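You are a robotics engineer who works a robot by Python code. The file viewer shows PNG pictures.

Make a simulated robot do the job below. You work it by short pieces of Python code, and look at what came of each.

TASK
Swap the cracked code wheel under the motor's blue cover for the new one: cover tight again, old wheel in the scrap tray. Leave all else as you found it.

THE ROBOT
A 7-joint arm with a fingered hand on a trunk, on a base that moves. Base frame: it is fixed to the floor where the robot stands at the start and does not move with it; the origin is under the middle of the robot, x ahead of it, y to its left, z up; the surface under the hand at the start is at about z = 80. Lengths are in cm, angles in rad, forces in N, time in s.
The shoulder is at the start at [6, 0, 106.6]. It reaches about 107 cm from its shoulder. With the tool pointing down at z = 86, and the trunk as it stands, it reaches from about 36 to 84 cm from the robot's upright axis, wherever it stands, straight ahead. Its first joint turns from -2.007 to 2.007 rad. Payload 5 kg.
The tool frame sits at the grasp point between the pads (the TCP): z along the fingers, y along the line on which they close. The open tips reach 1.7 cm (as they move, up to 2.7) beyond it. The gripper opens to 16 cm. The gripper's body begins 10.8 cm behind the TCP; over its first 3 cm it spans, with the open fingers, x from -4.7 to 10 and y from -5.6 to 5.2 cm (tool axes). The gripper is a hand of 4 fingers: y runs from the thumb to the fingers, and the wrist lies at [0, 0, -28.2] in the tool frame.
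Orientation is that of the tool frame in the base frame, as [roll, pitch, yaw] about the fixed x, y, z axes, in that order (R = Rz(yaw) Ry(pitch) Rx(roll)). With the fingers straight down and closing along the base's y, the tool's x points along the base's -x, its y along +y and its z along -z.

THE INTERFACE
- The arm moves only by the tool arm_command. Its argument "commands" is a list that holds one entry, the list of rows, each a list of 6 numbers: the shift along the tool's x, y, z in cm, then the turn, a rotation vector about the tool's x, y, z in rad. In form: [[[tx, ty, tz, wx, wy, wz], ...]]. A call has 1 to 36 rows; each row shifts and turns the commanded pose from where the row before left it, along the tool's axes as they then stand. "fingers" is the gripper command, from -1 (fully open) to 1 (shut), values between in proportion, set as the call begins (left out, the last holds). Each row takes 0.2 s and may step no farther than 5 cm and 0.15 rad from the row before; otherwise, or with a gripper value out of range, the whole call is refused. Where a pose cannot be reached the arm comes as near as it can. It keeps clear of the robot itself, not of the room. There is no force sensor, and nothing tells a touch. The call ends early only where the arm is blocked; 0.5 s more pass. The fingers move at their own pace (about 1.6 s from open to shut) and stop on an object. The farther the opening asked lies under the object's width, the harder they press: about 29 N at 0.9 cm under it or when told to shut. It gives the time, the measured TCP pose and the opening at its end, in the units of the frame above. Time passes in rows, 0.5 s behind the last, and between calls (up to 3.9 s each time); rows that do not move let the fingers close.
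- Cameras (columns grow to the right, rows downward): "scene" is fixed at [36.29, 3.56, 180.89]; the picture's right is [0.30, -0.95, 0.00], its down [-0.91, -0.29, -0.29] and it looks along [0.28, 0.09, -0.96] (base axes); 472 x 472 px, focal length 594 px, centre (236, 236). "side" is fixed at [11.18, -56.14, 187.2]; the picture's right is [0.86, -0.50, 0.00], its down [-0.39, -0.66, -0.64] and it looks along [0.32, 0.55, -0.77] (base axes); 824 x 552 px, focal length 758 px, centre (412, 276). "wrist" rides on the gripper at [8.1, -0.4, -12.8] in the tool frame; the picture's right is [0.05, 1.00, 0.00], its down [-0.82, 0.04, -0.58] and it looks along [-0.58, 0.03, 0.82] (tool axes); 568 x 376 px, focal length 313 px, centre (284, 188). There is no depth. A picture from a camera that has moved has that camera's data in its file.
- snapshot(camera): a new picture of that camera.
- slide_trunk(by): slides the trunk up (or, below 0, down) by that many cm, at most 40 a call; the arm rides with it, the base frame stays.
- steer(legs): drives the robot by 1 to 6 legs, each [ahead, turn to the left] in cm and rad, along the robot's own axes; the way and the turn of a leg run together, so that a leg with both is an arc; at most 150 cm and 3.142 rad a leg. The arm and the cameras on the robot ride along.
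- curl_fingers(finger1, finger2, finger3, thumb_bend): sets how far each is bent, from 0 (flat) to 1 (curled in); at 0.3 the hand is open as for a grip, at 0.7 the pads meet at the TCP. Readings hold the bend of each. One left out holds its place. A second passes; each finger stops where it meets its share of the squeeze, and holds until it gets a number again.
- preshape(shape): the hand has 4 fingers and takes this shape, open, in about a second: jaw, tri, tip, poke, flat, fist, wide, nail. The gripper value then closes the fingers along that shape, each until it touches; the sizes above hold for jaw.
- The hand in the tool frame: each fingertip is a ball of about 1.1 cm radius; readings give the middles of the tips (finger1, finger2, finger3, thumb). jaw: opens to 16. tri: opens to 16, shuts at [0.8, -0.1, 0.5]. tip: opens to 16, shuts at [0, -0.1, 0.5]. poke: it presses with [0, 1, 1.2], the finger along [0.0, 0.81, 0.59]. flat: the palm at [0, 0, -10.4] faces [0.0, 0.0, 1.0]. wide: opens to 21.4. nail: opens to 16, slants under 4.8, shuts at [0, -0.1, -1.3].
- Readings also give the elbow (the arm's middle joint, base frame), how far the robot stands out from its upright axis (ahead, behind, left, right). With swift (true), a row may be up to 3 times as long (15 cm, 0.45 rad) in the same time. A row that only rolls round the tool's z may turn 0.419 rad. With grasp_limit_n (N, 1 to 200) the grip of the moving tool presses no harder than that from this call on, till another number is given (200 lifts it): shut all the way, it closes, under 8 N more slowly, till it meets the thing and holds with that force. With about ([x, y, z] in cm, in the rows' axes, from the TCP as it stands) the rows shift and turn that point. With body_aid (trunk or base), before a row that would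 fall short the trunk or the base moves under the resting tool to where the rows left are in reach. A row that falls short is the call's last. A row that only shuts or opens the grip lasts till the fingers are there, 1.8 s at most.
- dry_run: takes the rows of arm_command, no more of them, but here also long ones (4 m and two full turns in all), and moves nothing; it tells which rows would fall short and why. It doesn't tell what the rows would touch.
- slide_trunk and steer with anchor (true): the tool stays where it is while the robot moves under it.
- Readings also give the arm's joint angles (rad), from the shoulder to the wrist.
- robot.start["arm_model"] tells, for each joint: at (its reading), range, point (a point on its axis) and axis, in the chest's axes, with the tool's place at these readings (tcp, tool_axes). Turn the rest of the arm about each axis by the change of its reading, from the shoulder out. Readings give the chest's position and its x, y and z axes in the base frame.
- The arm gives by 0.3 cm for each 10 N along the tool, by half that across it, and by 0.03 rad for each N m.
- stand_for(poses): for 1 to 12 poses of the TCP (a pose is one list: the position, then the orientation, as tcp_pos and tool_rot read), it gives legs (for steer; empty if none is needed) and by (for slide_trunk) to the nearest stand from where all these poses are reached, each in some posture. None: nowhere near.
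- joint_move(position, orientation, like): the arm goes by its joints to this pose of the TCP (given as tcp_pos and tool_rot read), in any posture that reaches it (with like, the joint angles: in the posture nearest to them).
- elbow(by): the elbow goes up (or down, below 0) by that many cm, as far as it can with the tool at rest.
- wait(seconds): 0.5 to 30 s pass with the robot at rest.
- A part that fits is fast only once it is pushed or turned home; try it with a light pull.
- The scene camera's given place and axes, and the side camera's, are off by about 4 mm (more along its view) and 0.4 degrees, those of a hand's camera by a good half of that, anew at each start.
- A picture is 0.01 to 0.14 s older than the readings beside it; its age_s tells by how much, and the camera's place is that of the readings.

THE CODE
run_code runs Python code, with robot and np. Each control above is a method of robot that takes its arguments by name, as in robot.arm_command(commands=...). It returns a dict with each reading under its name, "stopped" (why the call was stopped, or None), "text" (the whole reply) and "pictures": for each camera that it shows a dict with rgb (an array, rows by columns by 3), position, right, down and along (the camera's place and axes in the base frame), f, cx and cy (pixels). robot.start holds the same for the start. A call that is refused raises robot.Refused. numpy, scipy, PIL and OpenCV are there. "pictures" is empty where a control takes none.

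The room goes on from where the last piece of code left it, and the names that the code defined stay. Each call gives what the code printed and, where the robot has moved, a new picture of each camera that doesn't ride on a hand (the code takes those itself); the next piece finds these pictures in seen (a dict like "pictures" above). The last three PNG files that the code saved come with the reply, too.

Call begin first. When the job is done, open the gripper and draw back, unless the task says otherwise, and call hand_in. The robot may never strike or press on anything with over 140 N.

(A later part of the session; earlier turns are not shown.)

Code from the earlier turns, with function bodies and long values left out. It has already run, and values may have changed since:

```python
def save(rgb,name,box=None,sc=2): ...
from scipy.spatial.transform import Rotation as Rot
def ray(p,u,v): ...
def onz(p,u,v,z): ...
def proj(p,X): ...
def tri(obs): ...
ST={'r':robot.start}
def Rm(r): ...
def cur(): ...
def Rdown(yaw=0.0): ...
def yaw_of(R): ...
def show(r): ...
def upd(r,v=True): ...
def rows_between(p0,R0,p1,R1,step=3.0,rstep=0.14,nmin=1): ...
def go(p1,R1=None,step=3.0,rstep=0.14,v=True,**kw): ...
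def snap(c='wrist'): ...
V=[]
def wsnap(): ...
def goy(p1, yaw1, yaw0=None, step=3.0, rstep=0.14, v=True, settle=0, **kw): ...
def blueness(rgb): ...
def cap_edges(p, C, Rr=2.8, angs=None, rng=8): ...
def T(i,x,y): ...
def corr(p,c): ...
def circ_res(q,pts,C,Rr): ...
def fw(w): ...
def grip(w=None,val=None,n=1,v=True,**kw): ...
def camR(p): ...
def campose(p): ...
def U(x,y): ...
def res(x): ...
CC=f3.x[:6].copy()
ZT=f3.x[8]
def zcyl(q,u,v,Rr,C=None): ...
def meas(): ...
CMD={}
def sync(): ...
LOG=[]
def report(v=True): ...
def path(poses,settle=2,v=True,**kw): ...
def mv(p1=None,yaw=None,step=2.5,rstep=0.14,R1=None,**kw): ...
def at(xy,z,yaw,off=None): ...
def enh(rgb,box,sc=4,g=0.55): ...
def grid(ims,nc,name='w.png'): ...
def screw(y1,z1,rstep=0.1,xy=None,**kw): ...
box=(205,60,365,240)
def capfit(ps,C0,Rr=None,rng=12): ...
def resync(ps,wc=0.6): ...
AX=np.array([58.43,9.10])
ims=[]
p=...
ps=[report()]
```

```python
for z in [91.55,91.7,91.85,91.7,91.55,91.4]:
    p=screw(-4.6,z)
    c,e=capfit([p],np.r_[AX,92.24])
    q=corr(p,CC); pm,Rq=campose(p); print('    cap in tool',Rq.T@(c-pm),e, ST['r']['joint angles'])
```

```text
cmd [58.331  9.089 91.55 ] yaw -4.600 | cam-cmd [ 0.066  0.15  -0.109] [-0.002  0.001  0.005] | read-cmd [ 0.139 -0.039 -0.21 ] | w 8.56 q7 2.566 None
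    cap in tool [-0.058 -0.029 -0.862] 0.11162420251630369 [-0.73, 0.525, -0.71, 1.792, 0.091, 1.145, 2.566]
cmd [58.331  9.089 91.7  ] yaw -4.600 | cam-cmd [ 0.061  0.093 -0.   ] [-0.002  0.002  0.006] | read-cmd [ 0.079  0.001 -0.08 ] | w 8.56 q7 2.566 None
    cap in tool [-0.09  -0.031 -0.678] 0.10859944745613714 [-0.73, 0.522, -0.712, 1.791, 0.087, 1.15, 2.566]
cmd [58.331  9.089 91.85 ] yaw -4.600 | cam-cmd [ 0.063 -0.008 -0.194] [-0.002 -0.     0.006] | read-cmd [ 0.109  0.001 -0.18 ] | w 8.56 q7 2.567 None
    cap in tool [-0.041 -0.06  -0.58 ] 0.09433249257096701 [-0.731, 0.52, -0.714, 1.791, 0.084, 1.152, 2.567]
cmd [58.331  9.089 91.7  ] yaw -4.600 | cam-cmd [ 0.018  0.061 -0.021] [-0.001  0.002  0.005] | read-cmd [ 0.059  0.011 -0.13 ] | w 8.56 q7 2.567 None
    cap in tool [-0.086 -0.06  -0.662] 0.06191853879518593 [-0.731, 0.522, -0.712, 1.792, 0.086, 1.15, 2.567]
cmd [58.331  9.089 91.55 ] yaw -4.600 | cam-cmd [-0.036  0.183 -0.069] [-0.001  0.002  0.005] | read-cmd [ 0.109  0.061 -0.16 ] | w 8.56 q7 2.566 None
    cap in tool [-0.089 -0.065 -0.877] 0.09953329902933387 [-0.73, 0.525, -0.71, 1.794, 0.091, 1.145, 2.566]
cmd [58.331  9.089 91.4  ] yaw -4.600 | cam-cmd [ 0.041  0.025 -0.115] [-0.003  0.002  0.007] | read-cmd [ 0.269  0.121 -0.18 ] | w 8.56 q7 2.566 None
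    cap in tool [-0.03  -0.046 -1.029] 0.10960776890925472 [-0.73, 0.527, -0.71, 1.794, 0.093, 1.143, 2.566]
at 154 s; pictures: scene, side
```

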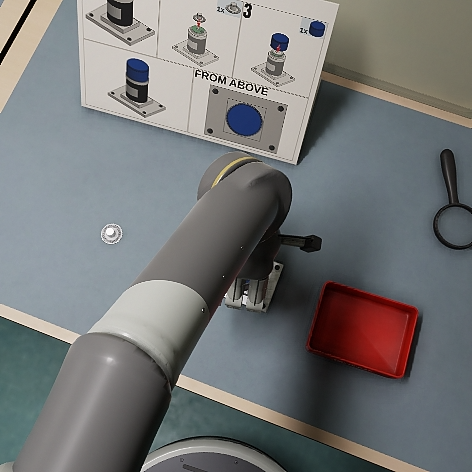

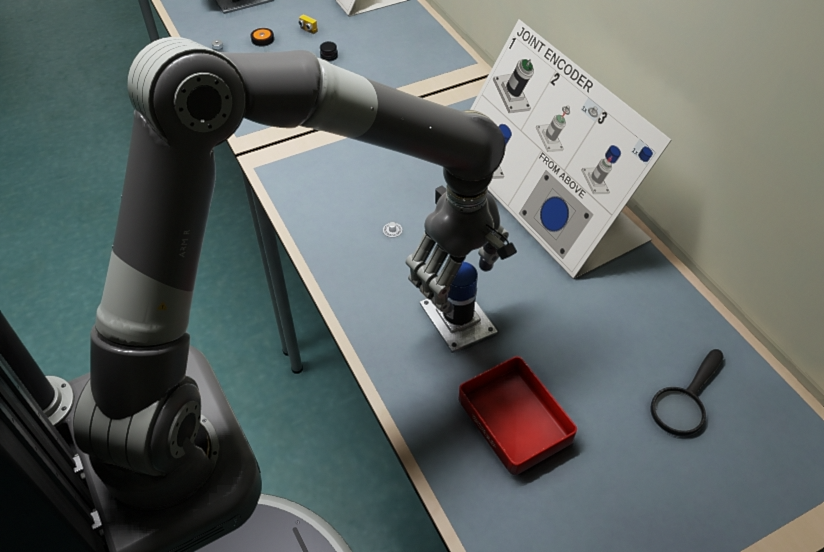

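```python
resync(LOG[-11:])
def capintool(p,z=92.24):
    pm,Rq=campose(p)
    c,e=capfit([p],pm+Rq@np.array([0,-0.1,-1.0]) if z is None else np.r_[AX,z]); return Rq.T@(c-pm),c,e
p=screw(-4.6,91.2); print(capintool(p))
grip(6.4,n=2,v=False); grip(val=1,n=5,grasp_limit_n=15)
p=report(); print(capintool(p))
ims=[enh(p['rgb'],box,3)]
for z in [91.35,91.5,91.65]:
    p=screw(-4.6,z); print('    ',capintool(p)); ims.append(enh(p['rgb'],box,3))
grid(ims,4)
```

```text
resync [ 0.075  0.034 -0.138] [-0.     0.001 -0.004]
cmd [58.331  9.089 91.2  ] yaw -4.600 | cam-cmd [-0.102 -0.058 -0.01 ] [-0.003  0.002 -0.004] | read-cmd [ 0.099  0.121 -0.15 ] | w 8.56 q7 2.574 None
(array([-0.042, -0.133, -1.141]), array([58.358,  9.091, 92.331]), np.float64(0.09539961299939285))
t 158.3 pos [58.39, 9.2, 91.05] yaw 1.681 zax [-0.004 -0.004 -1.   ] w 4.21 stop None
   q [-0.731, 0.527, -0.712, 1.798, 0.096, 1.14, 2.574] bend [0.66, 0.57, 0.66, 0.56] 
   tips [[3.05, 1.77, 0.68], [-0.02, 3.53, 0.7], [-3.01, 1.97, 0.58], [0.03, -4.03, 0.42]]
cmd [58.331  9.089 91.2  ] yaw -4.600 | cam-cmd [-0.13  -0.059  0.   ] [-0.003  0.002 -0.004] | read-cmd [ 0.059  0.111 -0.15 ] | w 4.21 q7 2.574 None
(array([ 0.134, -0.136, -1.333]), array([58.354,  8.916, 92.533]), np.float64(0.26998250506254584))
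cmd [58.331  9.089 91.35 ] yaw -4.600 | cam-cmd [-0.073 -0.051 -0.15 ] [-0.003  0.003 -0.004] | read-cmd [ 0.119  0.121 -0.3  ] | w 3.99 q7 2.574 None
     (array([-0.012, -0.098, -1.185]), array([58.357,  9.064, 92.384]), np.float64(0.1827776973923604))
cmd [58.331  9.089 91.5  ] yaw -4.600 | cam-cmd [-0.102 -0.056 -0.276] [-0.003  0.003 -0.004] | read-cmd [ 0.089  0.111 -0.42 ] | w 3.97 q7 2.574 None
     (array([ 0.041, -0.121, -1.215]), array([58.357,  9.009, 92.438]), np.float64(0.2116593454741309))
cmd [58.331  9.089 91.65 ] yaw -4.600 | cam-cmd [-0.067 -0.009 -0.34 ] [-0.002  0.005 -0.004] | read-cmd [ 0.079  0.061 -0.43 ] | w 3.96 q7 2.574 None
     (array([-0.03 , -0.14 , -1.115]), array([58.405,  9.127, 92.425]), np.float64(0.23232930506579716))
at 161 s; pictures: scene, side, w.png
```

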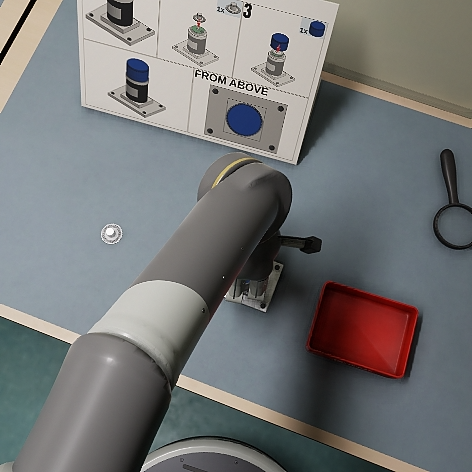

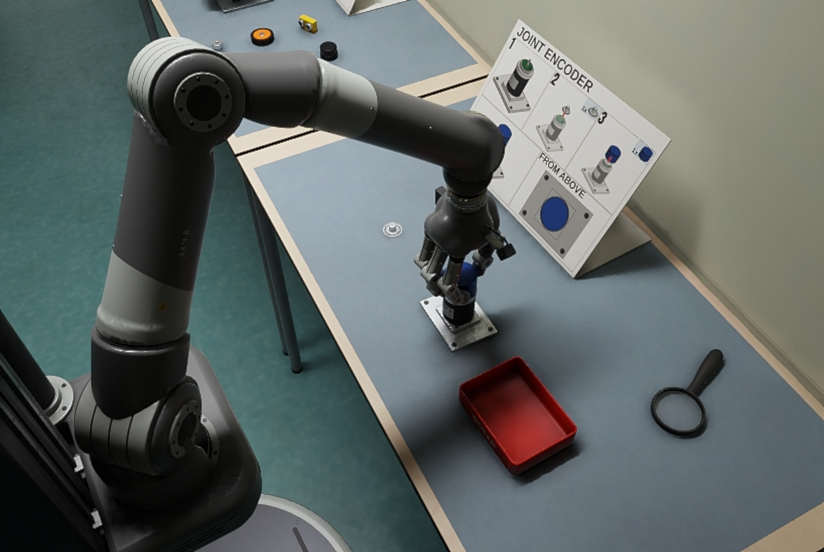

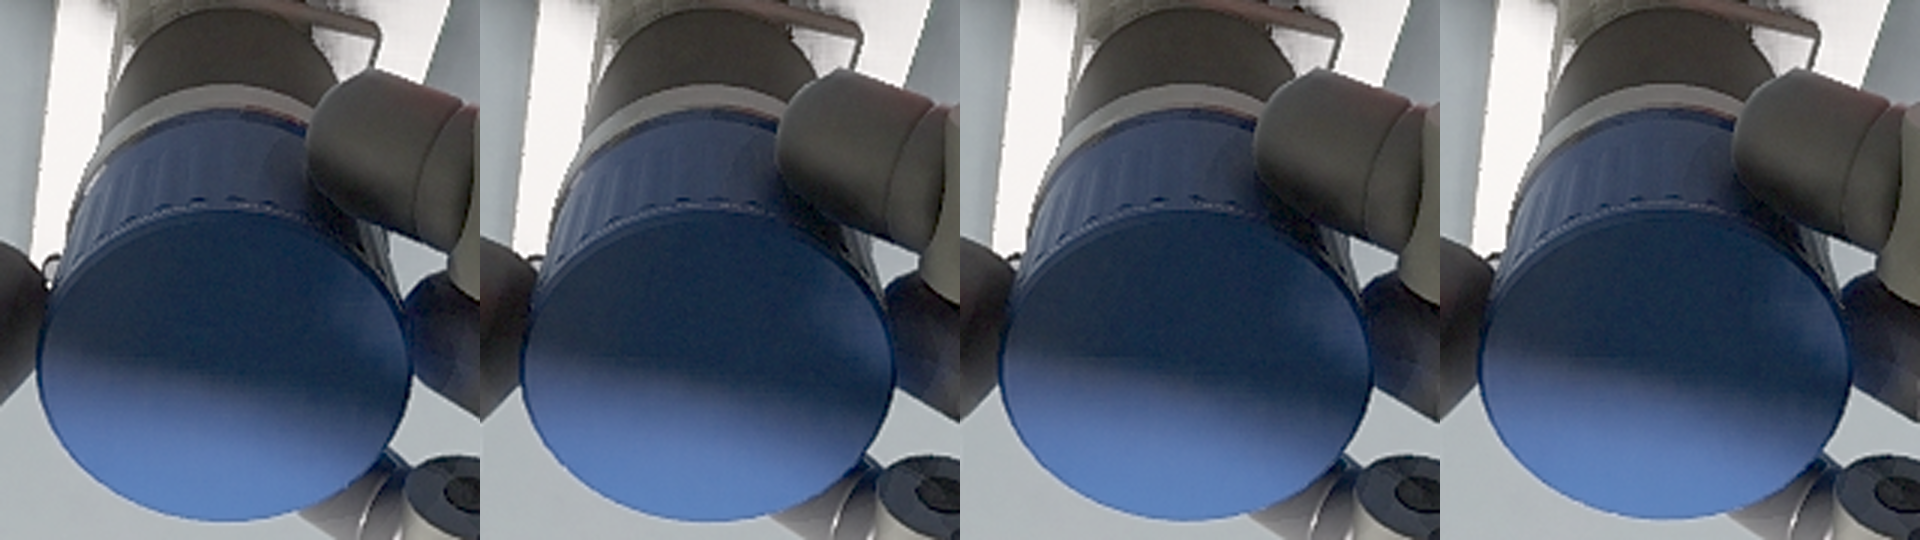

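```python
screw(-4.6,91.25,v=False)
grip(12,n=4,v=False,grasp_limit_n=200)
mv([*AX,100],-4.6,v=False)
grip(16,n=1,v=False)
mv([58.4,20,102],-1.57,v=False)
def tilt(yaw,a): return Rot.from_euler('z',yaw).as_matrix()@Rot.from_euler('y',-a).as_matrix()@Rdown(0)
p=mv([58.4,16,94],-1.57,R1=tilt(-1.57,0.6)); pa=p
grid([enh(V[10]['rgb'],(230,80,340,220),6),enh(p['rgb'],(230,80,340,220),6)],2,'a.png')
p=mv([58.4,14,91],-1.57,R1=tilt(-1.57,0.9)); pb=p
grid([enh(p['rgb'],(200,90,370,280),6)],1,'b.png')
```

```text
cmd [58.4 16.  94. ] yaw -1.570 | cam-cmd [-0.032  0.004 -0.116] [-0.001 -0.001 -0.003] | read-cmd [ 0.09  0.06 -0.24] | w 15.89 q7 0.182 None
cmd [58.4 14.  91. ] yaw -1.570 | cam-cmd [-0.146 -0.173 -0.085] [-0.008 -0.    -0.   ] | read-cmd [-0.05 -0.2  -0.06] | w 15.89 q7 0.216 None
at 175 s; pictures: scene, side, a.png, b.png
```

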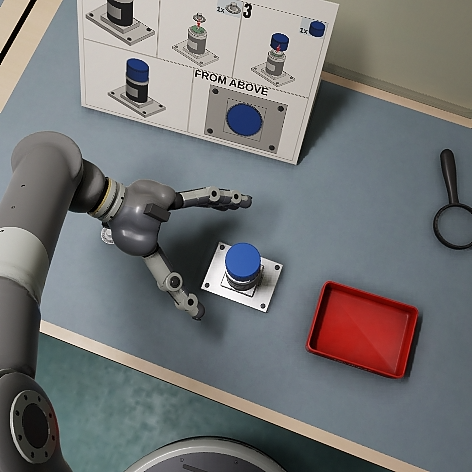

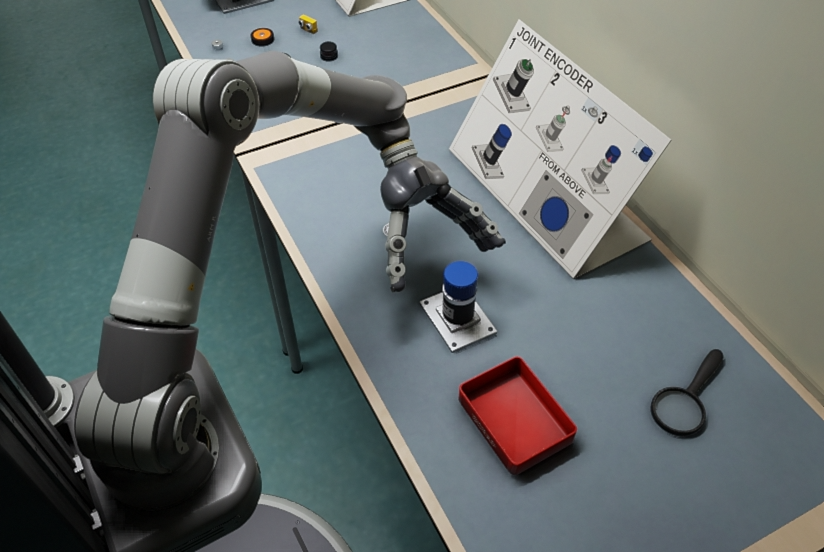

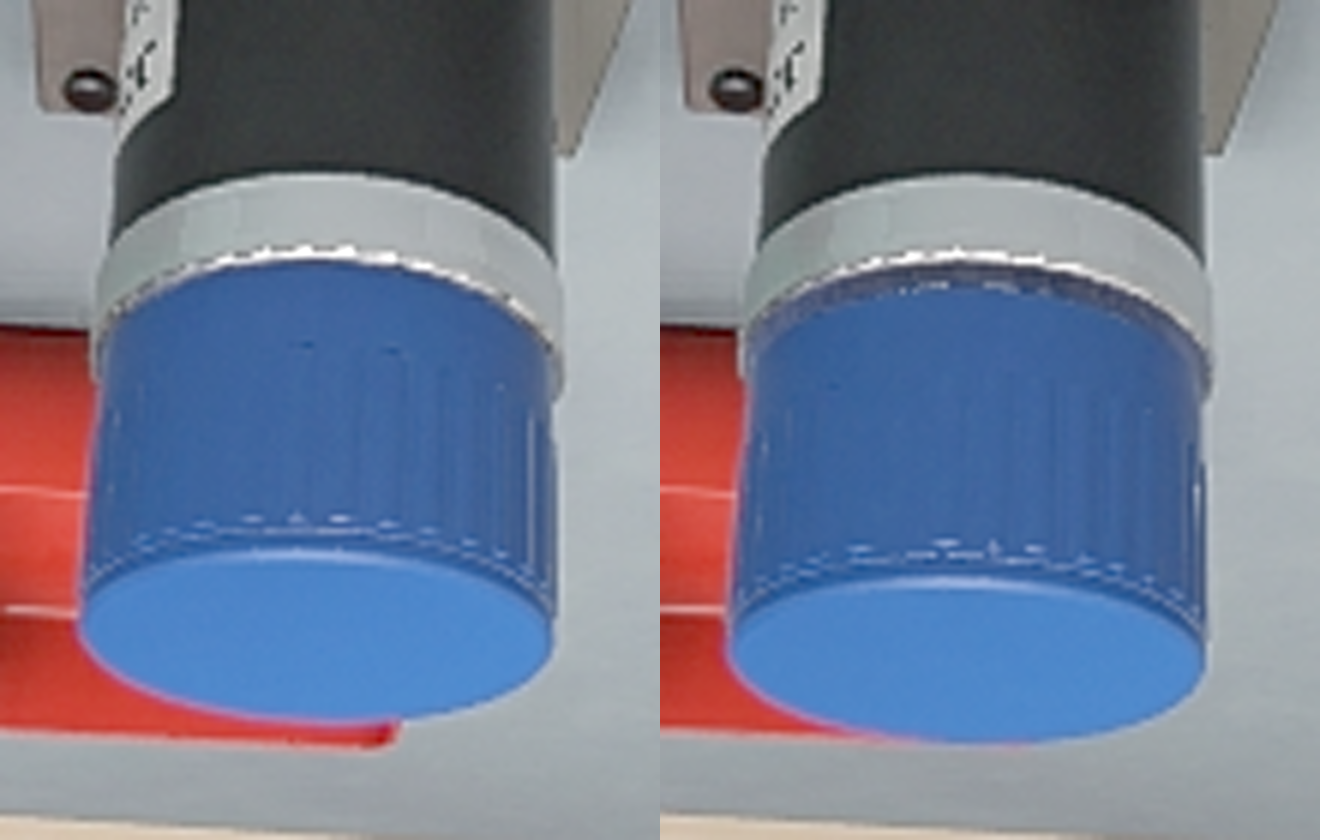

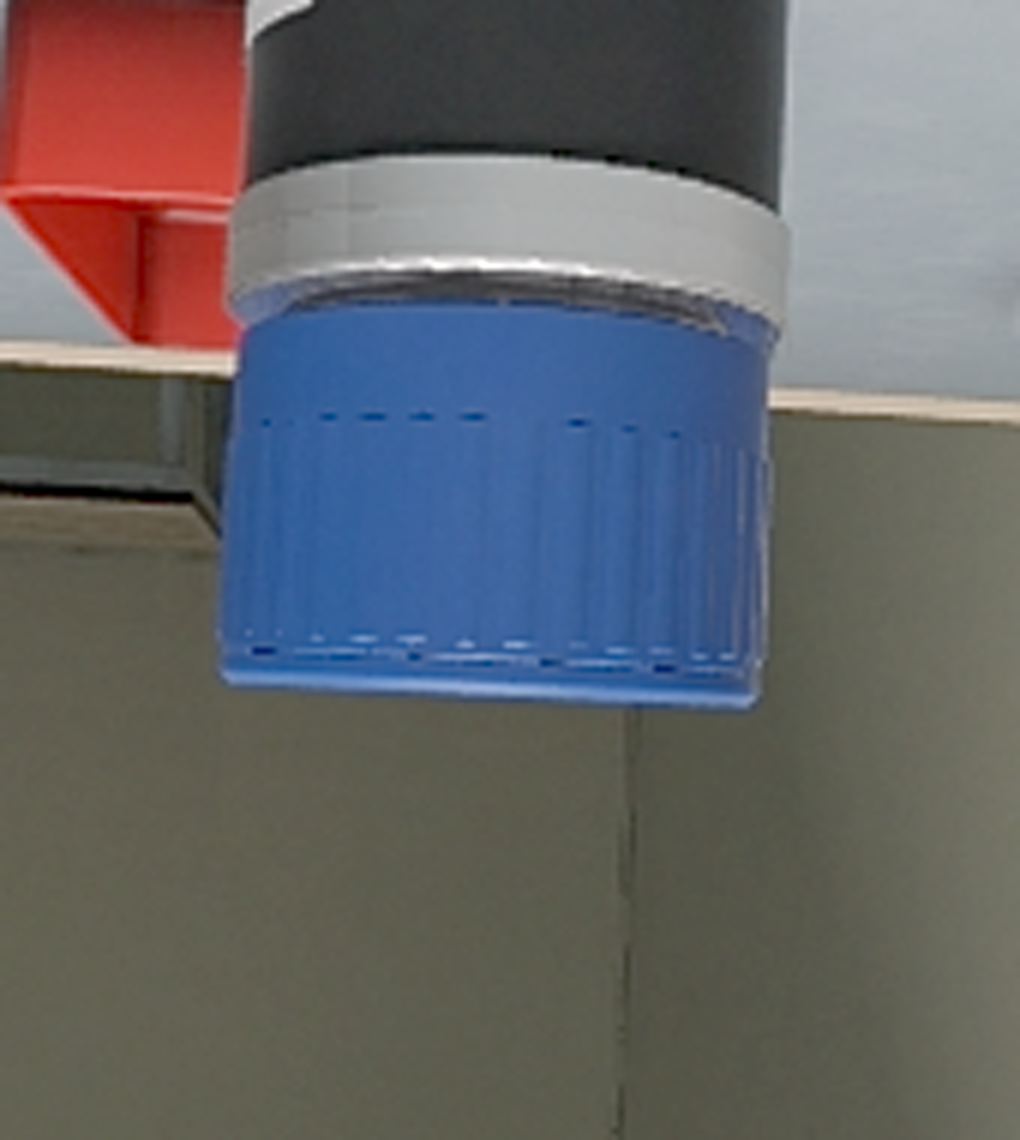

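```python
mv([58.4,18,97],-1.57,R1=tilt(-1.57,0.6),v=False)
mv([58.4,18,103],-1.57,v=False)
mv([*AX,100],-4.6,v=False)
grip(8.5,n=2,v=False)
ps=[mv(at(AX,z,-4.6),-4.6,step=1.5) for z in (96,93,91.35)]
resync(ps)
p=screw(-4.6,91.35); print(capintool(p,92.38))
grip(6.4,n=2,v=False); grip(val=1,n=5)
ims=[]
for y in [-3.9,-3.2,-2.5,-1.8,-1.1,-0.4]:
    p=screw(y,91.55+0.032*(y+4.6),rstep=0.1); ims.append(enh(p['rgb'],box,3))
grid(ims,3)
```

```text
cmd [58.331  9.089 96.   ] yaw -4.600 | cam-cmd [-0.09  -0.056 -0.12 ] [ 0.002 -0.     0.   ] | read-cmd [-0.041 -0.049 -0.2  ] | w 8.64 q7 2.564 None
cmd [58.331  9.089 93.   ] yaw -4.600 | cam-cmd [0.003 0.019 0.066] [-0.     0.002 -0.001] | read-cmd [ 0.069 -0.029 -0.12 ] | w 8.64 q7 2.56 None
cmd [58.331  9.089 91.35 ] yaw -4.600 | cam-cmd [-0.106 -0.094 -0.06 ] [ 0.001  0.001 -0.   ] | read-cmd [-0.051 -0.049 -0.16 ] | w 8.64 q7 2.557 None
resync [-0.042 -0.043 -0.087] [-0.001 -0.001  0.001]
cmd [58.331  9.089 91.35 ] yaw -4.600 | cam-cmd [ 0.043 -0.158  0.008] [0.    0.    0.001] | read-cmd [-0.041 -0.009  0.   ] | w 8.64 q7 2.559 None
(array([-0.161, -0.146, -0.993]), array([58.501,  9.107, 92.351]), np.float64(0.0925481819674693))
t 191.4 pos [58.24, 9.07, 91.36] yaw 1.683 zax [-0.003  0.001 -1.   ] w 4.01 stop None
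   q [-0.742, 0.527, -0.73, 1.799, 0.105, 1.145, 2.559] bend [0.67, 0.57, 0.65, 0.56] 
   tips [[2.95, 1.7, 0.75], [0.01, 3.58, 0.72], [-3.02, 2.01, 0.68], [0.0, -4.08, 0.34]]
cmd [58.361  9.027 91.572] yaw -3.900 | cam-cmd [-0.02  -0.075 -0.201] [-0.006 -0.003 -0.001] | read-cmd [ 0.109 -0.097 -0.382] | w 3.79 q7 1.962 None
cmd [58.424  9.    91.595] yaw -3.200 | cam-cmd [ 0.189  0.096 -0.324] [-0.007 -0.    -0.005] | read-cmd [ 0.176  0.08  -0.255] | w 3.8 q7 1.344 None
cmd [58.49   9.02  91.617] yaw -2.500 | cam-cmd [ 0.175  0.083 -0.361] [-0.007 -0.003 -0.   ] | read-cmd [ 0.19   0.09  -0.357] | w 3.8 q7 0.714 None
cmd [58.527  9.077 91.64 ] yaw -1.800 | cam-cmd [ 0.023  0.173 -0.251] [-0.005 -0.004 -0.002] | read-cmd [ 0.123  0.113 -0.26 ] | w 3.79 q7 0.077 None
cmd [58.519  9.145 91.662] yaw -1.100 | cam-cmd [ 0.118  0.076 -0.269] [-0.002 -0.003  0.002] | read-cmd [ 0.041  0.285 -0.212] | w 3.79 q7 -0.571 None
cmd [58.469  9.192 91.684] yaw -0.400 | cam-cmd [-0.148 -0.04  -0.338] [-0.001 -0.003  0.003] | read-cmd [ 0.001  0.098 -0.334] | w 3.78 q7 -1.216 None
at 203 s; pictures: scene, side, w.png
```

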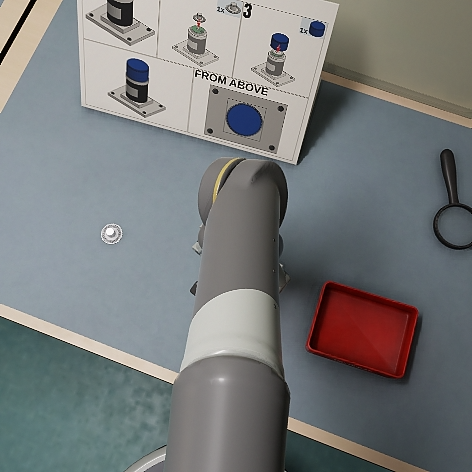

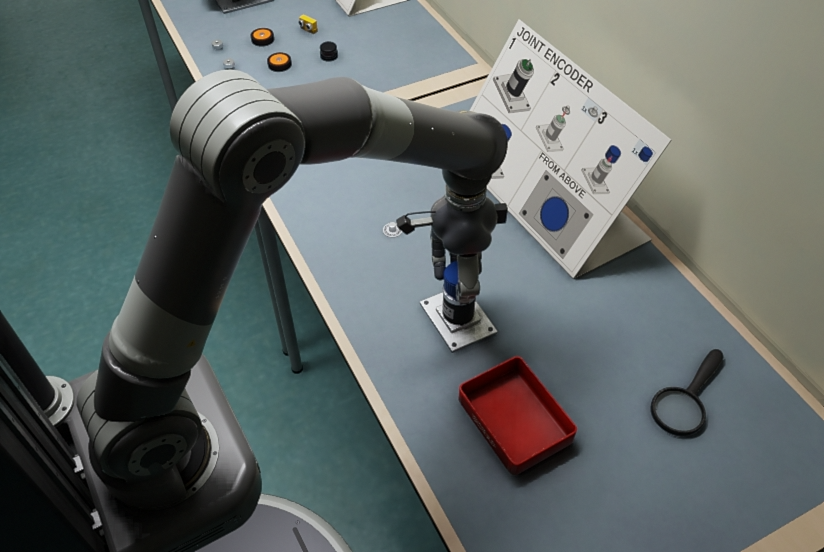

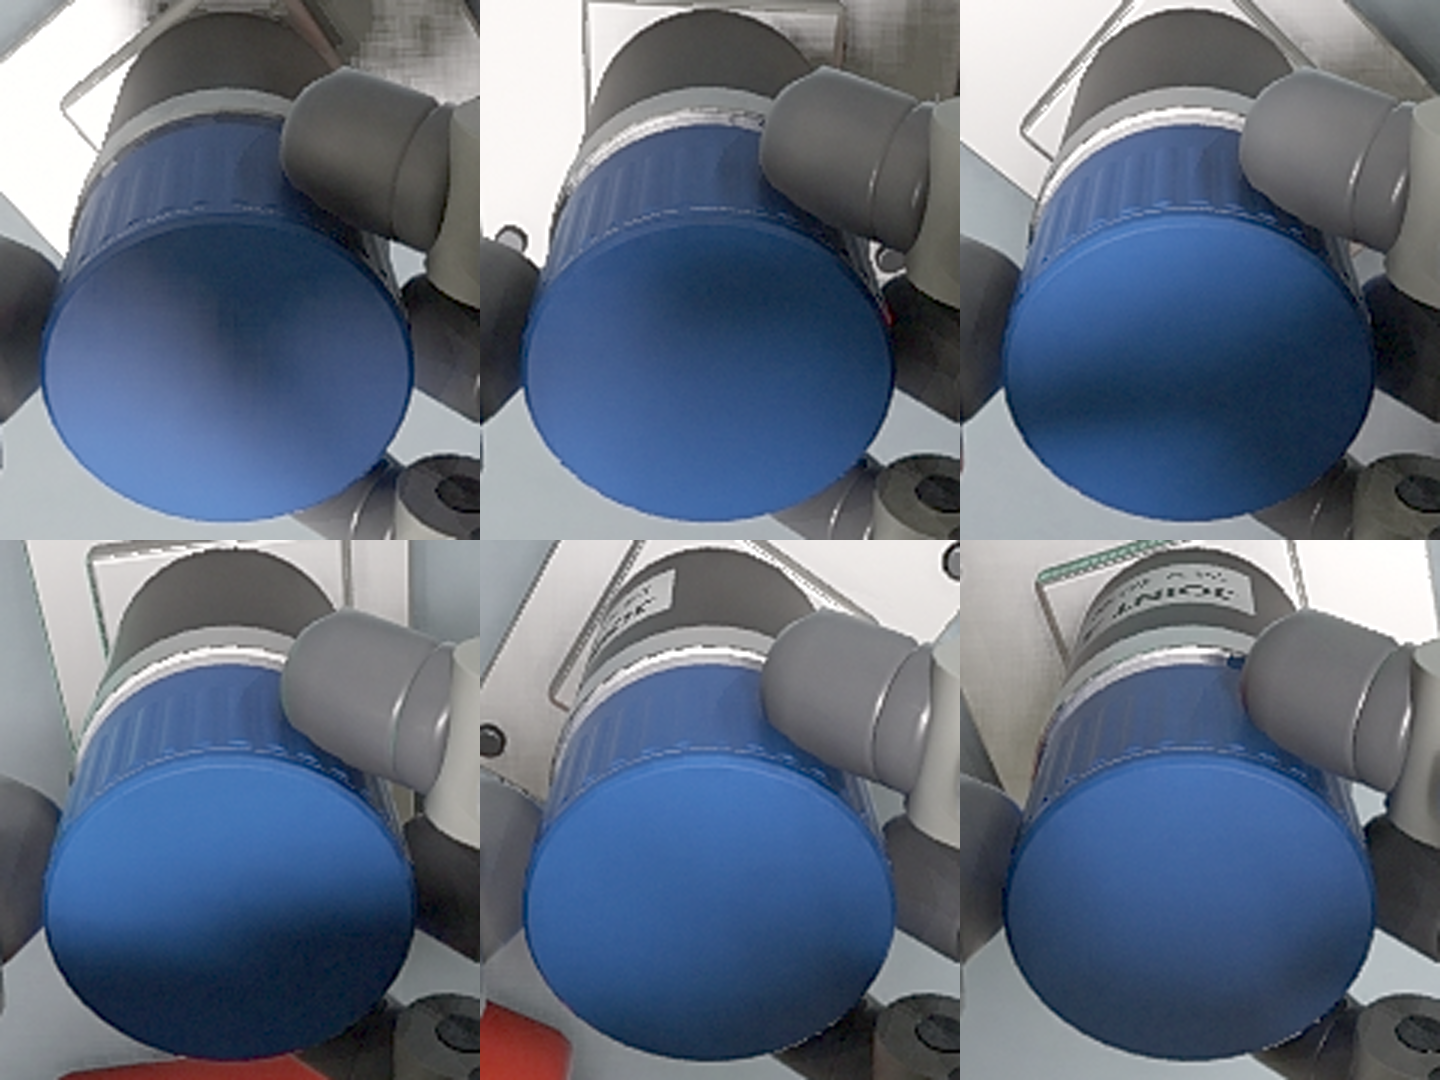

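```python
ims=[]
for y in [0.3,1.0]:
    p=screw(y,91.55+0.032*(y+4.6),rstep=0.1); ims.append(enh(p['rgb'],box,3))
p=screw(1.0,91.88); ims.append(enh(p['rgb'],box,3))
grid(ims,3)
```

```text
cmd [58.4    9.196 91.707] yaw 0.300 | cam-cmd [-0.115 -0.142 -0.345] [-0.004  0.    -0.002] | read-cmd [-0.04   0.124 -0.397] | w 3.79 q7 -1.857 None
cmd [58.346  9.154 91.729] yaw 1.000 | cam-cmd [-0.013 -0.026 -0.326] [-0.004  0.006 -0.001] | read-cmd [ 0.034 -0.104 -0.369] | w 3.81 q7 -2.506 None
cmd [58.346  9.154 91.88 ] yaw 1.000 | cam-cmd [-0.025 -0.027 -0.443] [-0.003  0.006 -0.002] | read-cmd [ 0.024 -0.104 -0.5  ] | w 3.81 q7 -2.508 None
at 209 s; pictures: scene, side, w.png
```

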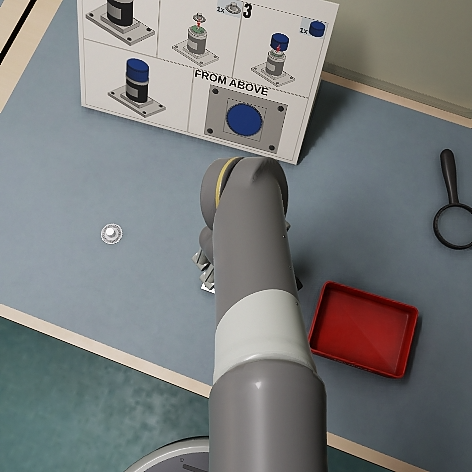

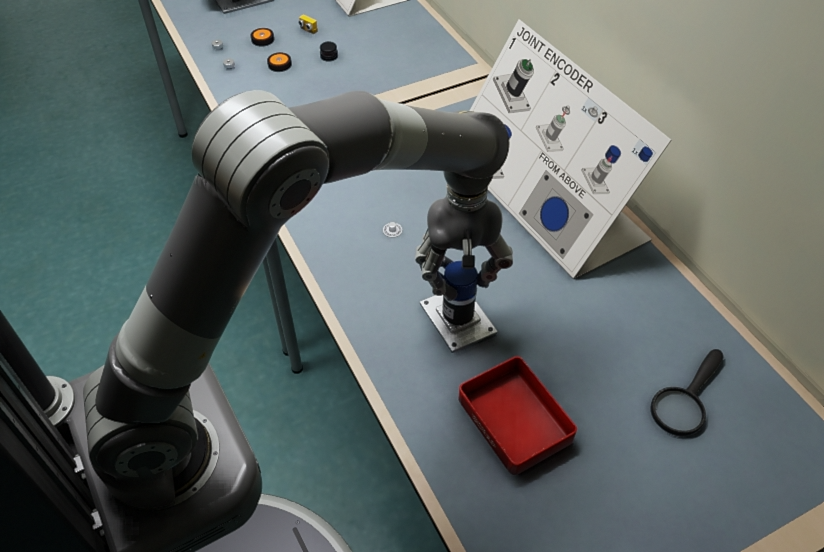

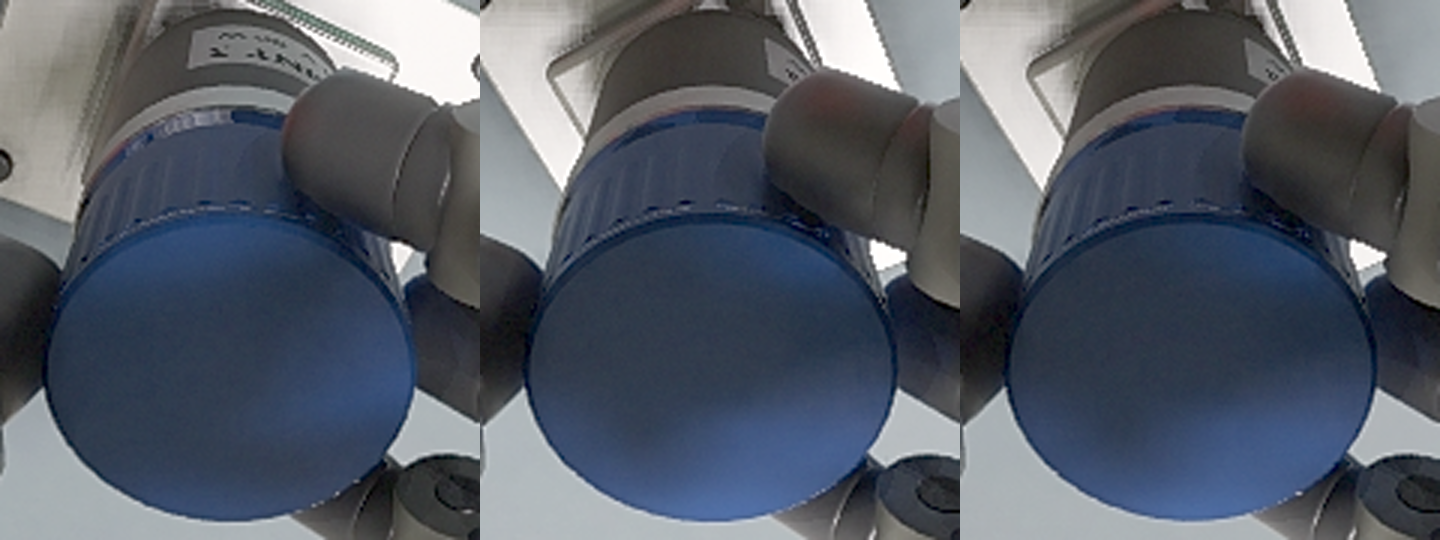

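```python
screw(1.0,91.45,v=False)
grip(12,n=4,v=False)
def sideview():
    mv([*AX,101],CMD['yaw'],v=False)
    grip(16,n=1,v=False)
    mv([58.4,20,102],-1.57,v=False)
    return mv([58.4,16,94],-1.57,R1=tilt(-1.57,0.6))
def sideback(yaw):
    mv([58.4,18,103],-1.57,v=False)
    mv([*AX,101],yaw,v=False)
pa2=sideview()
grid([enh(x['rgb'],(230,80,340,220),5) for x in (V[10],pa,pa2)],3,'a.png')
sideback(-4.6)
```

```text
cmd [58.4 16.  94. ] yaw -1.570 | cam-cmd [ 0.052 -0.079 -0.123] [-0.002 -0.005  0.001] | read-cmd [ 0.13  0.09 -0.42] | w 15.97 q7 0.26 None
at 227 s; pictures: scene, side, a.png
```

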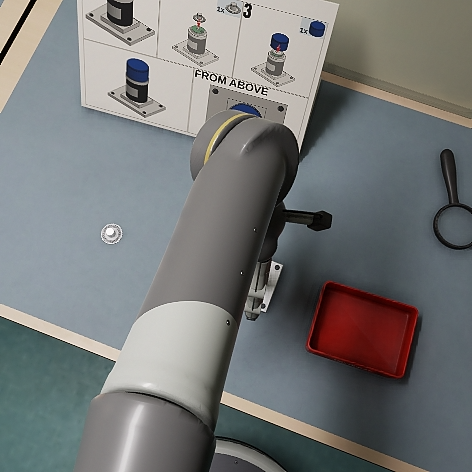

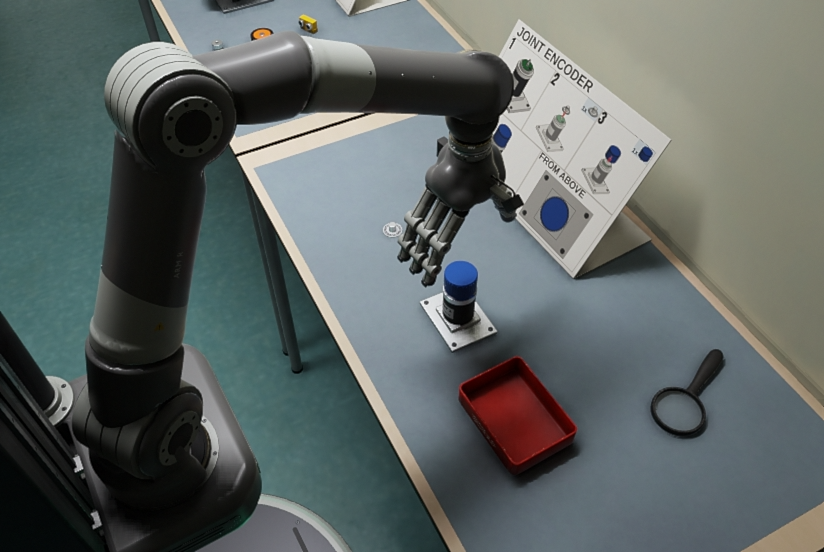

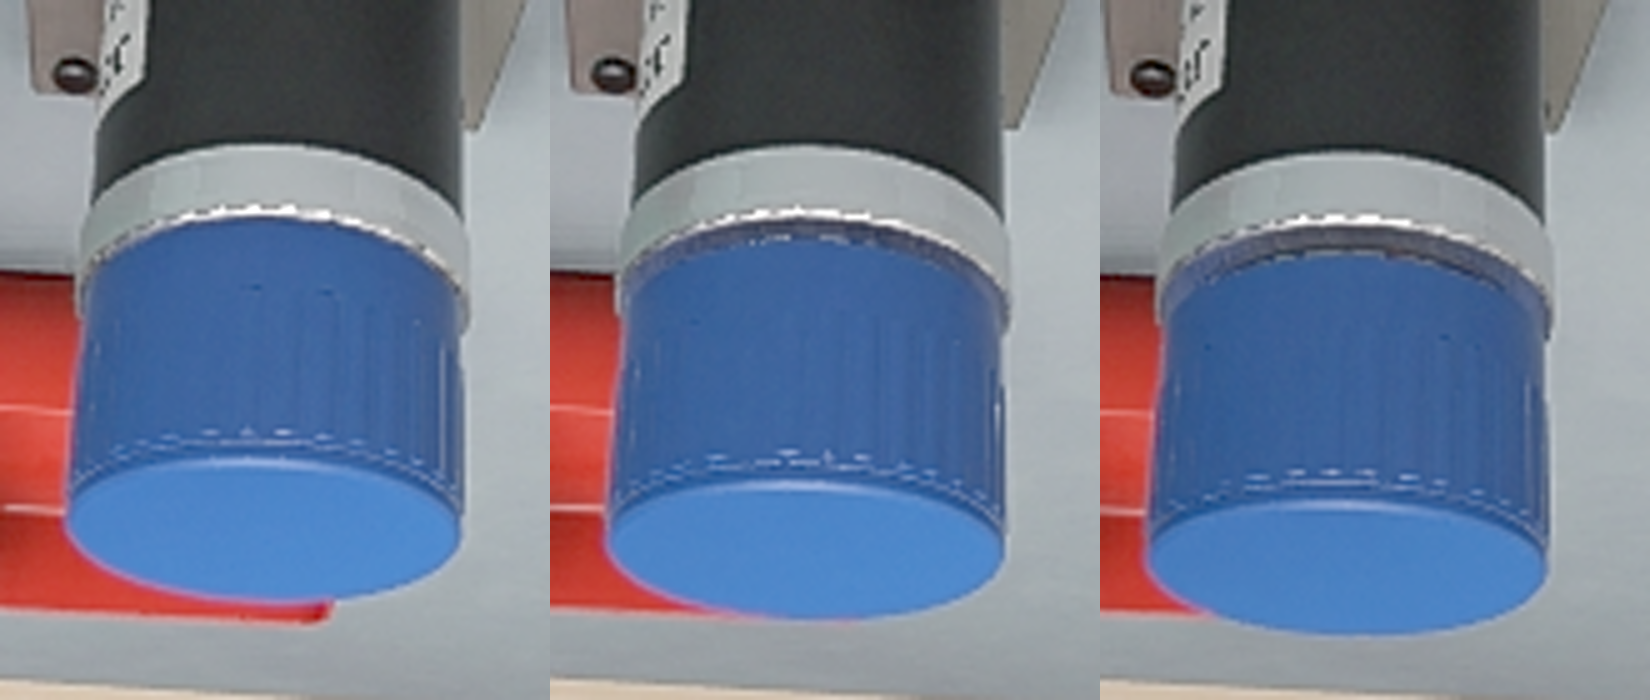

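```python
grip(8.5,n=2,v=False)
ps=[mv(at(AX,z,-4.6),-4.6,step=1.5,v=False) for z in (96,93,91.5)]
resync(ps)
p=screw(-4.6,91.5); print(capintool(p,92.5))
grip(6.4,n=2,v=False); grip(val=1,n=5)
ims=[]
for y in [-3.9,-3.2,-2.5,-1.8,-1.1,-0.4,0.3,1.0]:
    p=screw(y,91.75+0.028*(y+4.6),rstep=0.1); ims.append(enh(p['rgb'],box,3))
    dz=(campose(p)[0][2]+p['tcp'][2])/2-CMD['p'][2]
    if dz>-0.1: print('free?'); break
grid(ims,4)
```

```text
resync [ 0.058  0.001 -0.157] [-0.003  0.004 -0.005]
cmd [58.331  9.089 91.5  ] yaw -4.600 | cam-cmd [-0.057 -0.18  -0.044] [-0.001 -0.007 -0.005] | read-cmd [-0.021  0.011 -0.09 ] | w 8.56 q7 2.735 None
(array([-0.114, -0.118, -0.998]), array([58.372,  9.036, 92.454]), np.float64(0.07287905621158046))
t 236.5 pos [58.27, 9.09, 91.42] yaw 1.678 zax [ 0.004 -0.002 -1.   ] w 3.97 stop None
   q [-0.515, 0.45, -0.426, 1.803, -0.072, 1.089, 2.735] bend [0.67, 0.57, 0.65, 0.56] 
   tips [[3.01, 1.67, 0.79], [0.0, 3.56, 0.7], [-3.03, 2.0, 0.68], [0.02, -4.14, 0.37]]
cmd [58.361  9.027 91.77 ] yaw -3.900 | cam-cmd [ 0.035 -0.084 -0.296] [-0.006  0.001 -0.002] | read-cmd [ 0.129 -0.197 -0.43 ] | w 3.6 q7 2.096 None
cmd [58.424  9.    91.789] yaw -3.200 | cam-cmd [ 0.173 -0.041 -0.283] [-0.007 -0.002 -0.004] | read-cmd [ 0.146 -0.    -0.379] | w 3.58 q7 1.459 None
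cmd [58.49   9.02  91.809] yaw -2.500 | cam-cmd [ 0.125 -0.075 -0.138] [-0.003 -0.006 -0.01 ] | read-cmd [ 0.19   0.11  -0.109] | w 3.58 q7 0.819 None
cmd [58.527  9.077 91.828] yaw -1.800 | cam-cmd [ 0.071  0.042 -0.153] [-0.    -0.006 -0.004] | read-cmd [ 0.163  0.023 -0.118] | w 3.69 q7 0.166 None
cmd [58.519  9.145 91.848] yaw -1.100 | cam-cmd [ 0.195  0.041 -0.133] [ 0.001 -0.005 -0.007] | read-cmd [ 0.141  0.005 -0.128] | w 3.69 q7 -0.464 None
cmd [58.469  9.192 91.868] yaw -0.400 | cam-cmd [ 0.005  0.126 -0.103] [-0.001 -0.002 -0.006] | read-cmd [ 0.131  0.088 -0.048] | w 3.41 q7 -1.114 None
free?
at 249 s; pictures: scene, side, w.png
```

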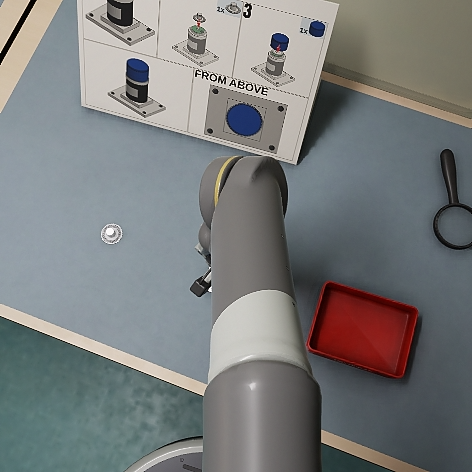

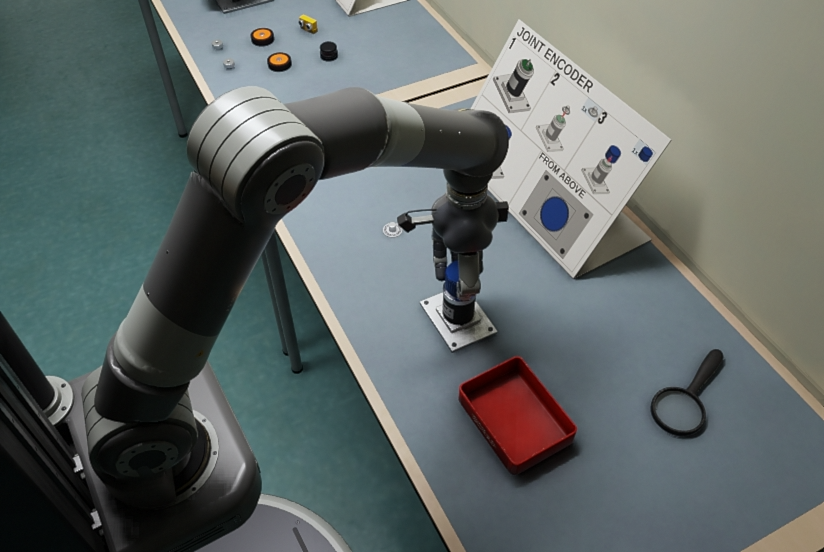

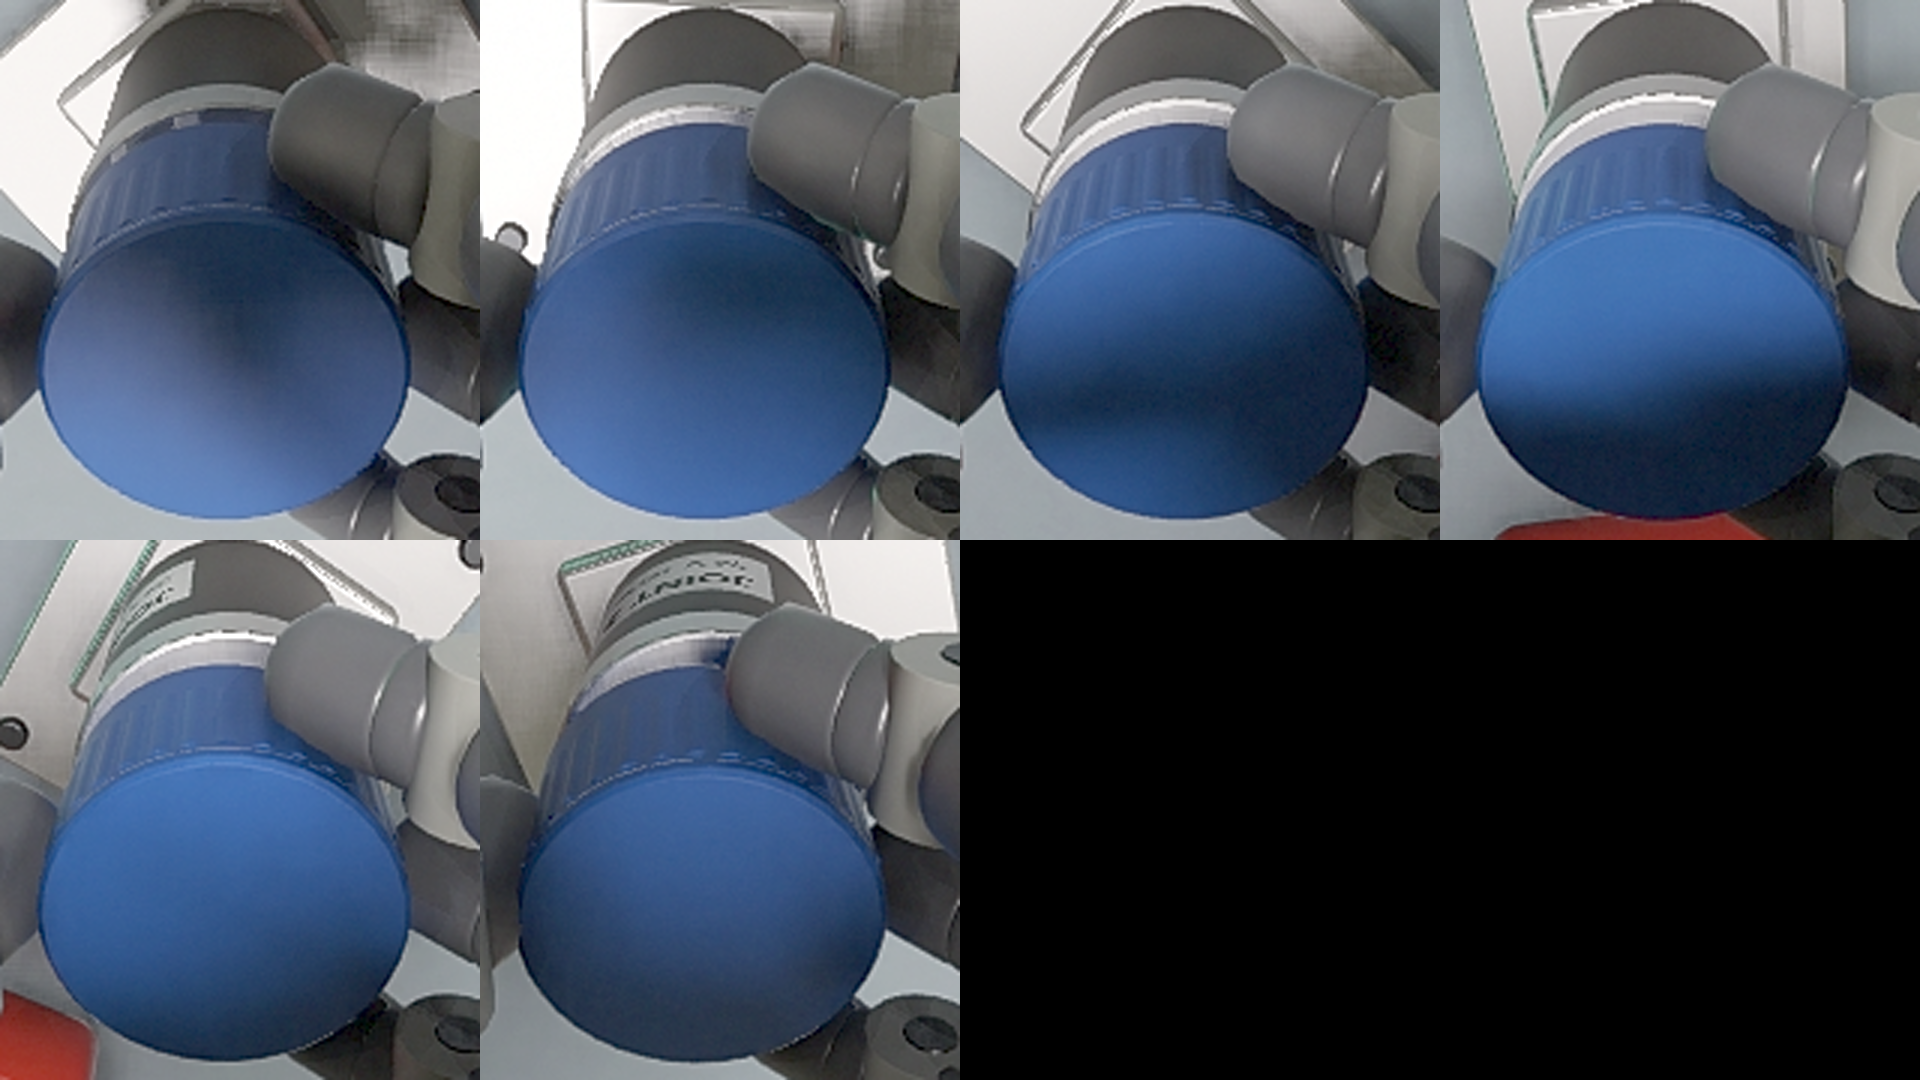

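```python
show(ST['r'])
a=report()
screw(-0.4,91.65)
grip(8.5,n=4,v=False)
p=report(); print(capintool(p,92.55))
grid([enh(x['rgb'],(185,40,385,250),4) for x in (a,p)],2)
```

```text
t 248.9 pos [58.6, 9.28, 91.82] yaw -0.406 zax [ 0.001  0.    -1.   ] w 3.41 stop None
   q [0.159, 0.452, 0.415, 1.791, -0.518, 1.101, -1.114] bend [0.7, 0.59, 0.68, 0.58] 
   tips [[2.96, 1.03, 0.68], [-0.01, 3.23, 0.61], [-2.99, 1.57, 0.54], [0.0, -3.6, 0.25]]
cmd [58.469  9.192 91.868] yaw -0.400 | cam-cmd [ 0.005  0.126 -0.103] [-0.001 -0.002 -0.006] | read-cmd [ 0.131  0.088 -0.048] | w 3.41 q7 -1.114 None
cmd [58.469  9.192 91.65 ] yaw -0.400 | cam-cmd [ 0.005 -0.067  0.005] [ 0.003 -0.005 -0.007] | read-cmd [ 0.191 -0.102  0.03 ] | w 3.39 q7 -1.112 None
cmd [58.469  9.192 91.65 ] yaw -0.400 | cam-cmd [ 0.087  0.016 -0.099] [-0.003 -0.004 -0.007] | read-cmd [ 0.101  0.068 -0.21 ] | w 8.56 q7 -1.108 None
(array([ 2.012, -0.305, -2.864]), array([56.577,  9.734, 94.406]), np.float64(6.914428870579406))
at 252 s; pictures: scene, side, w.png
```

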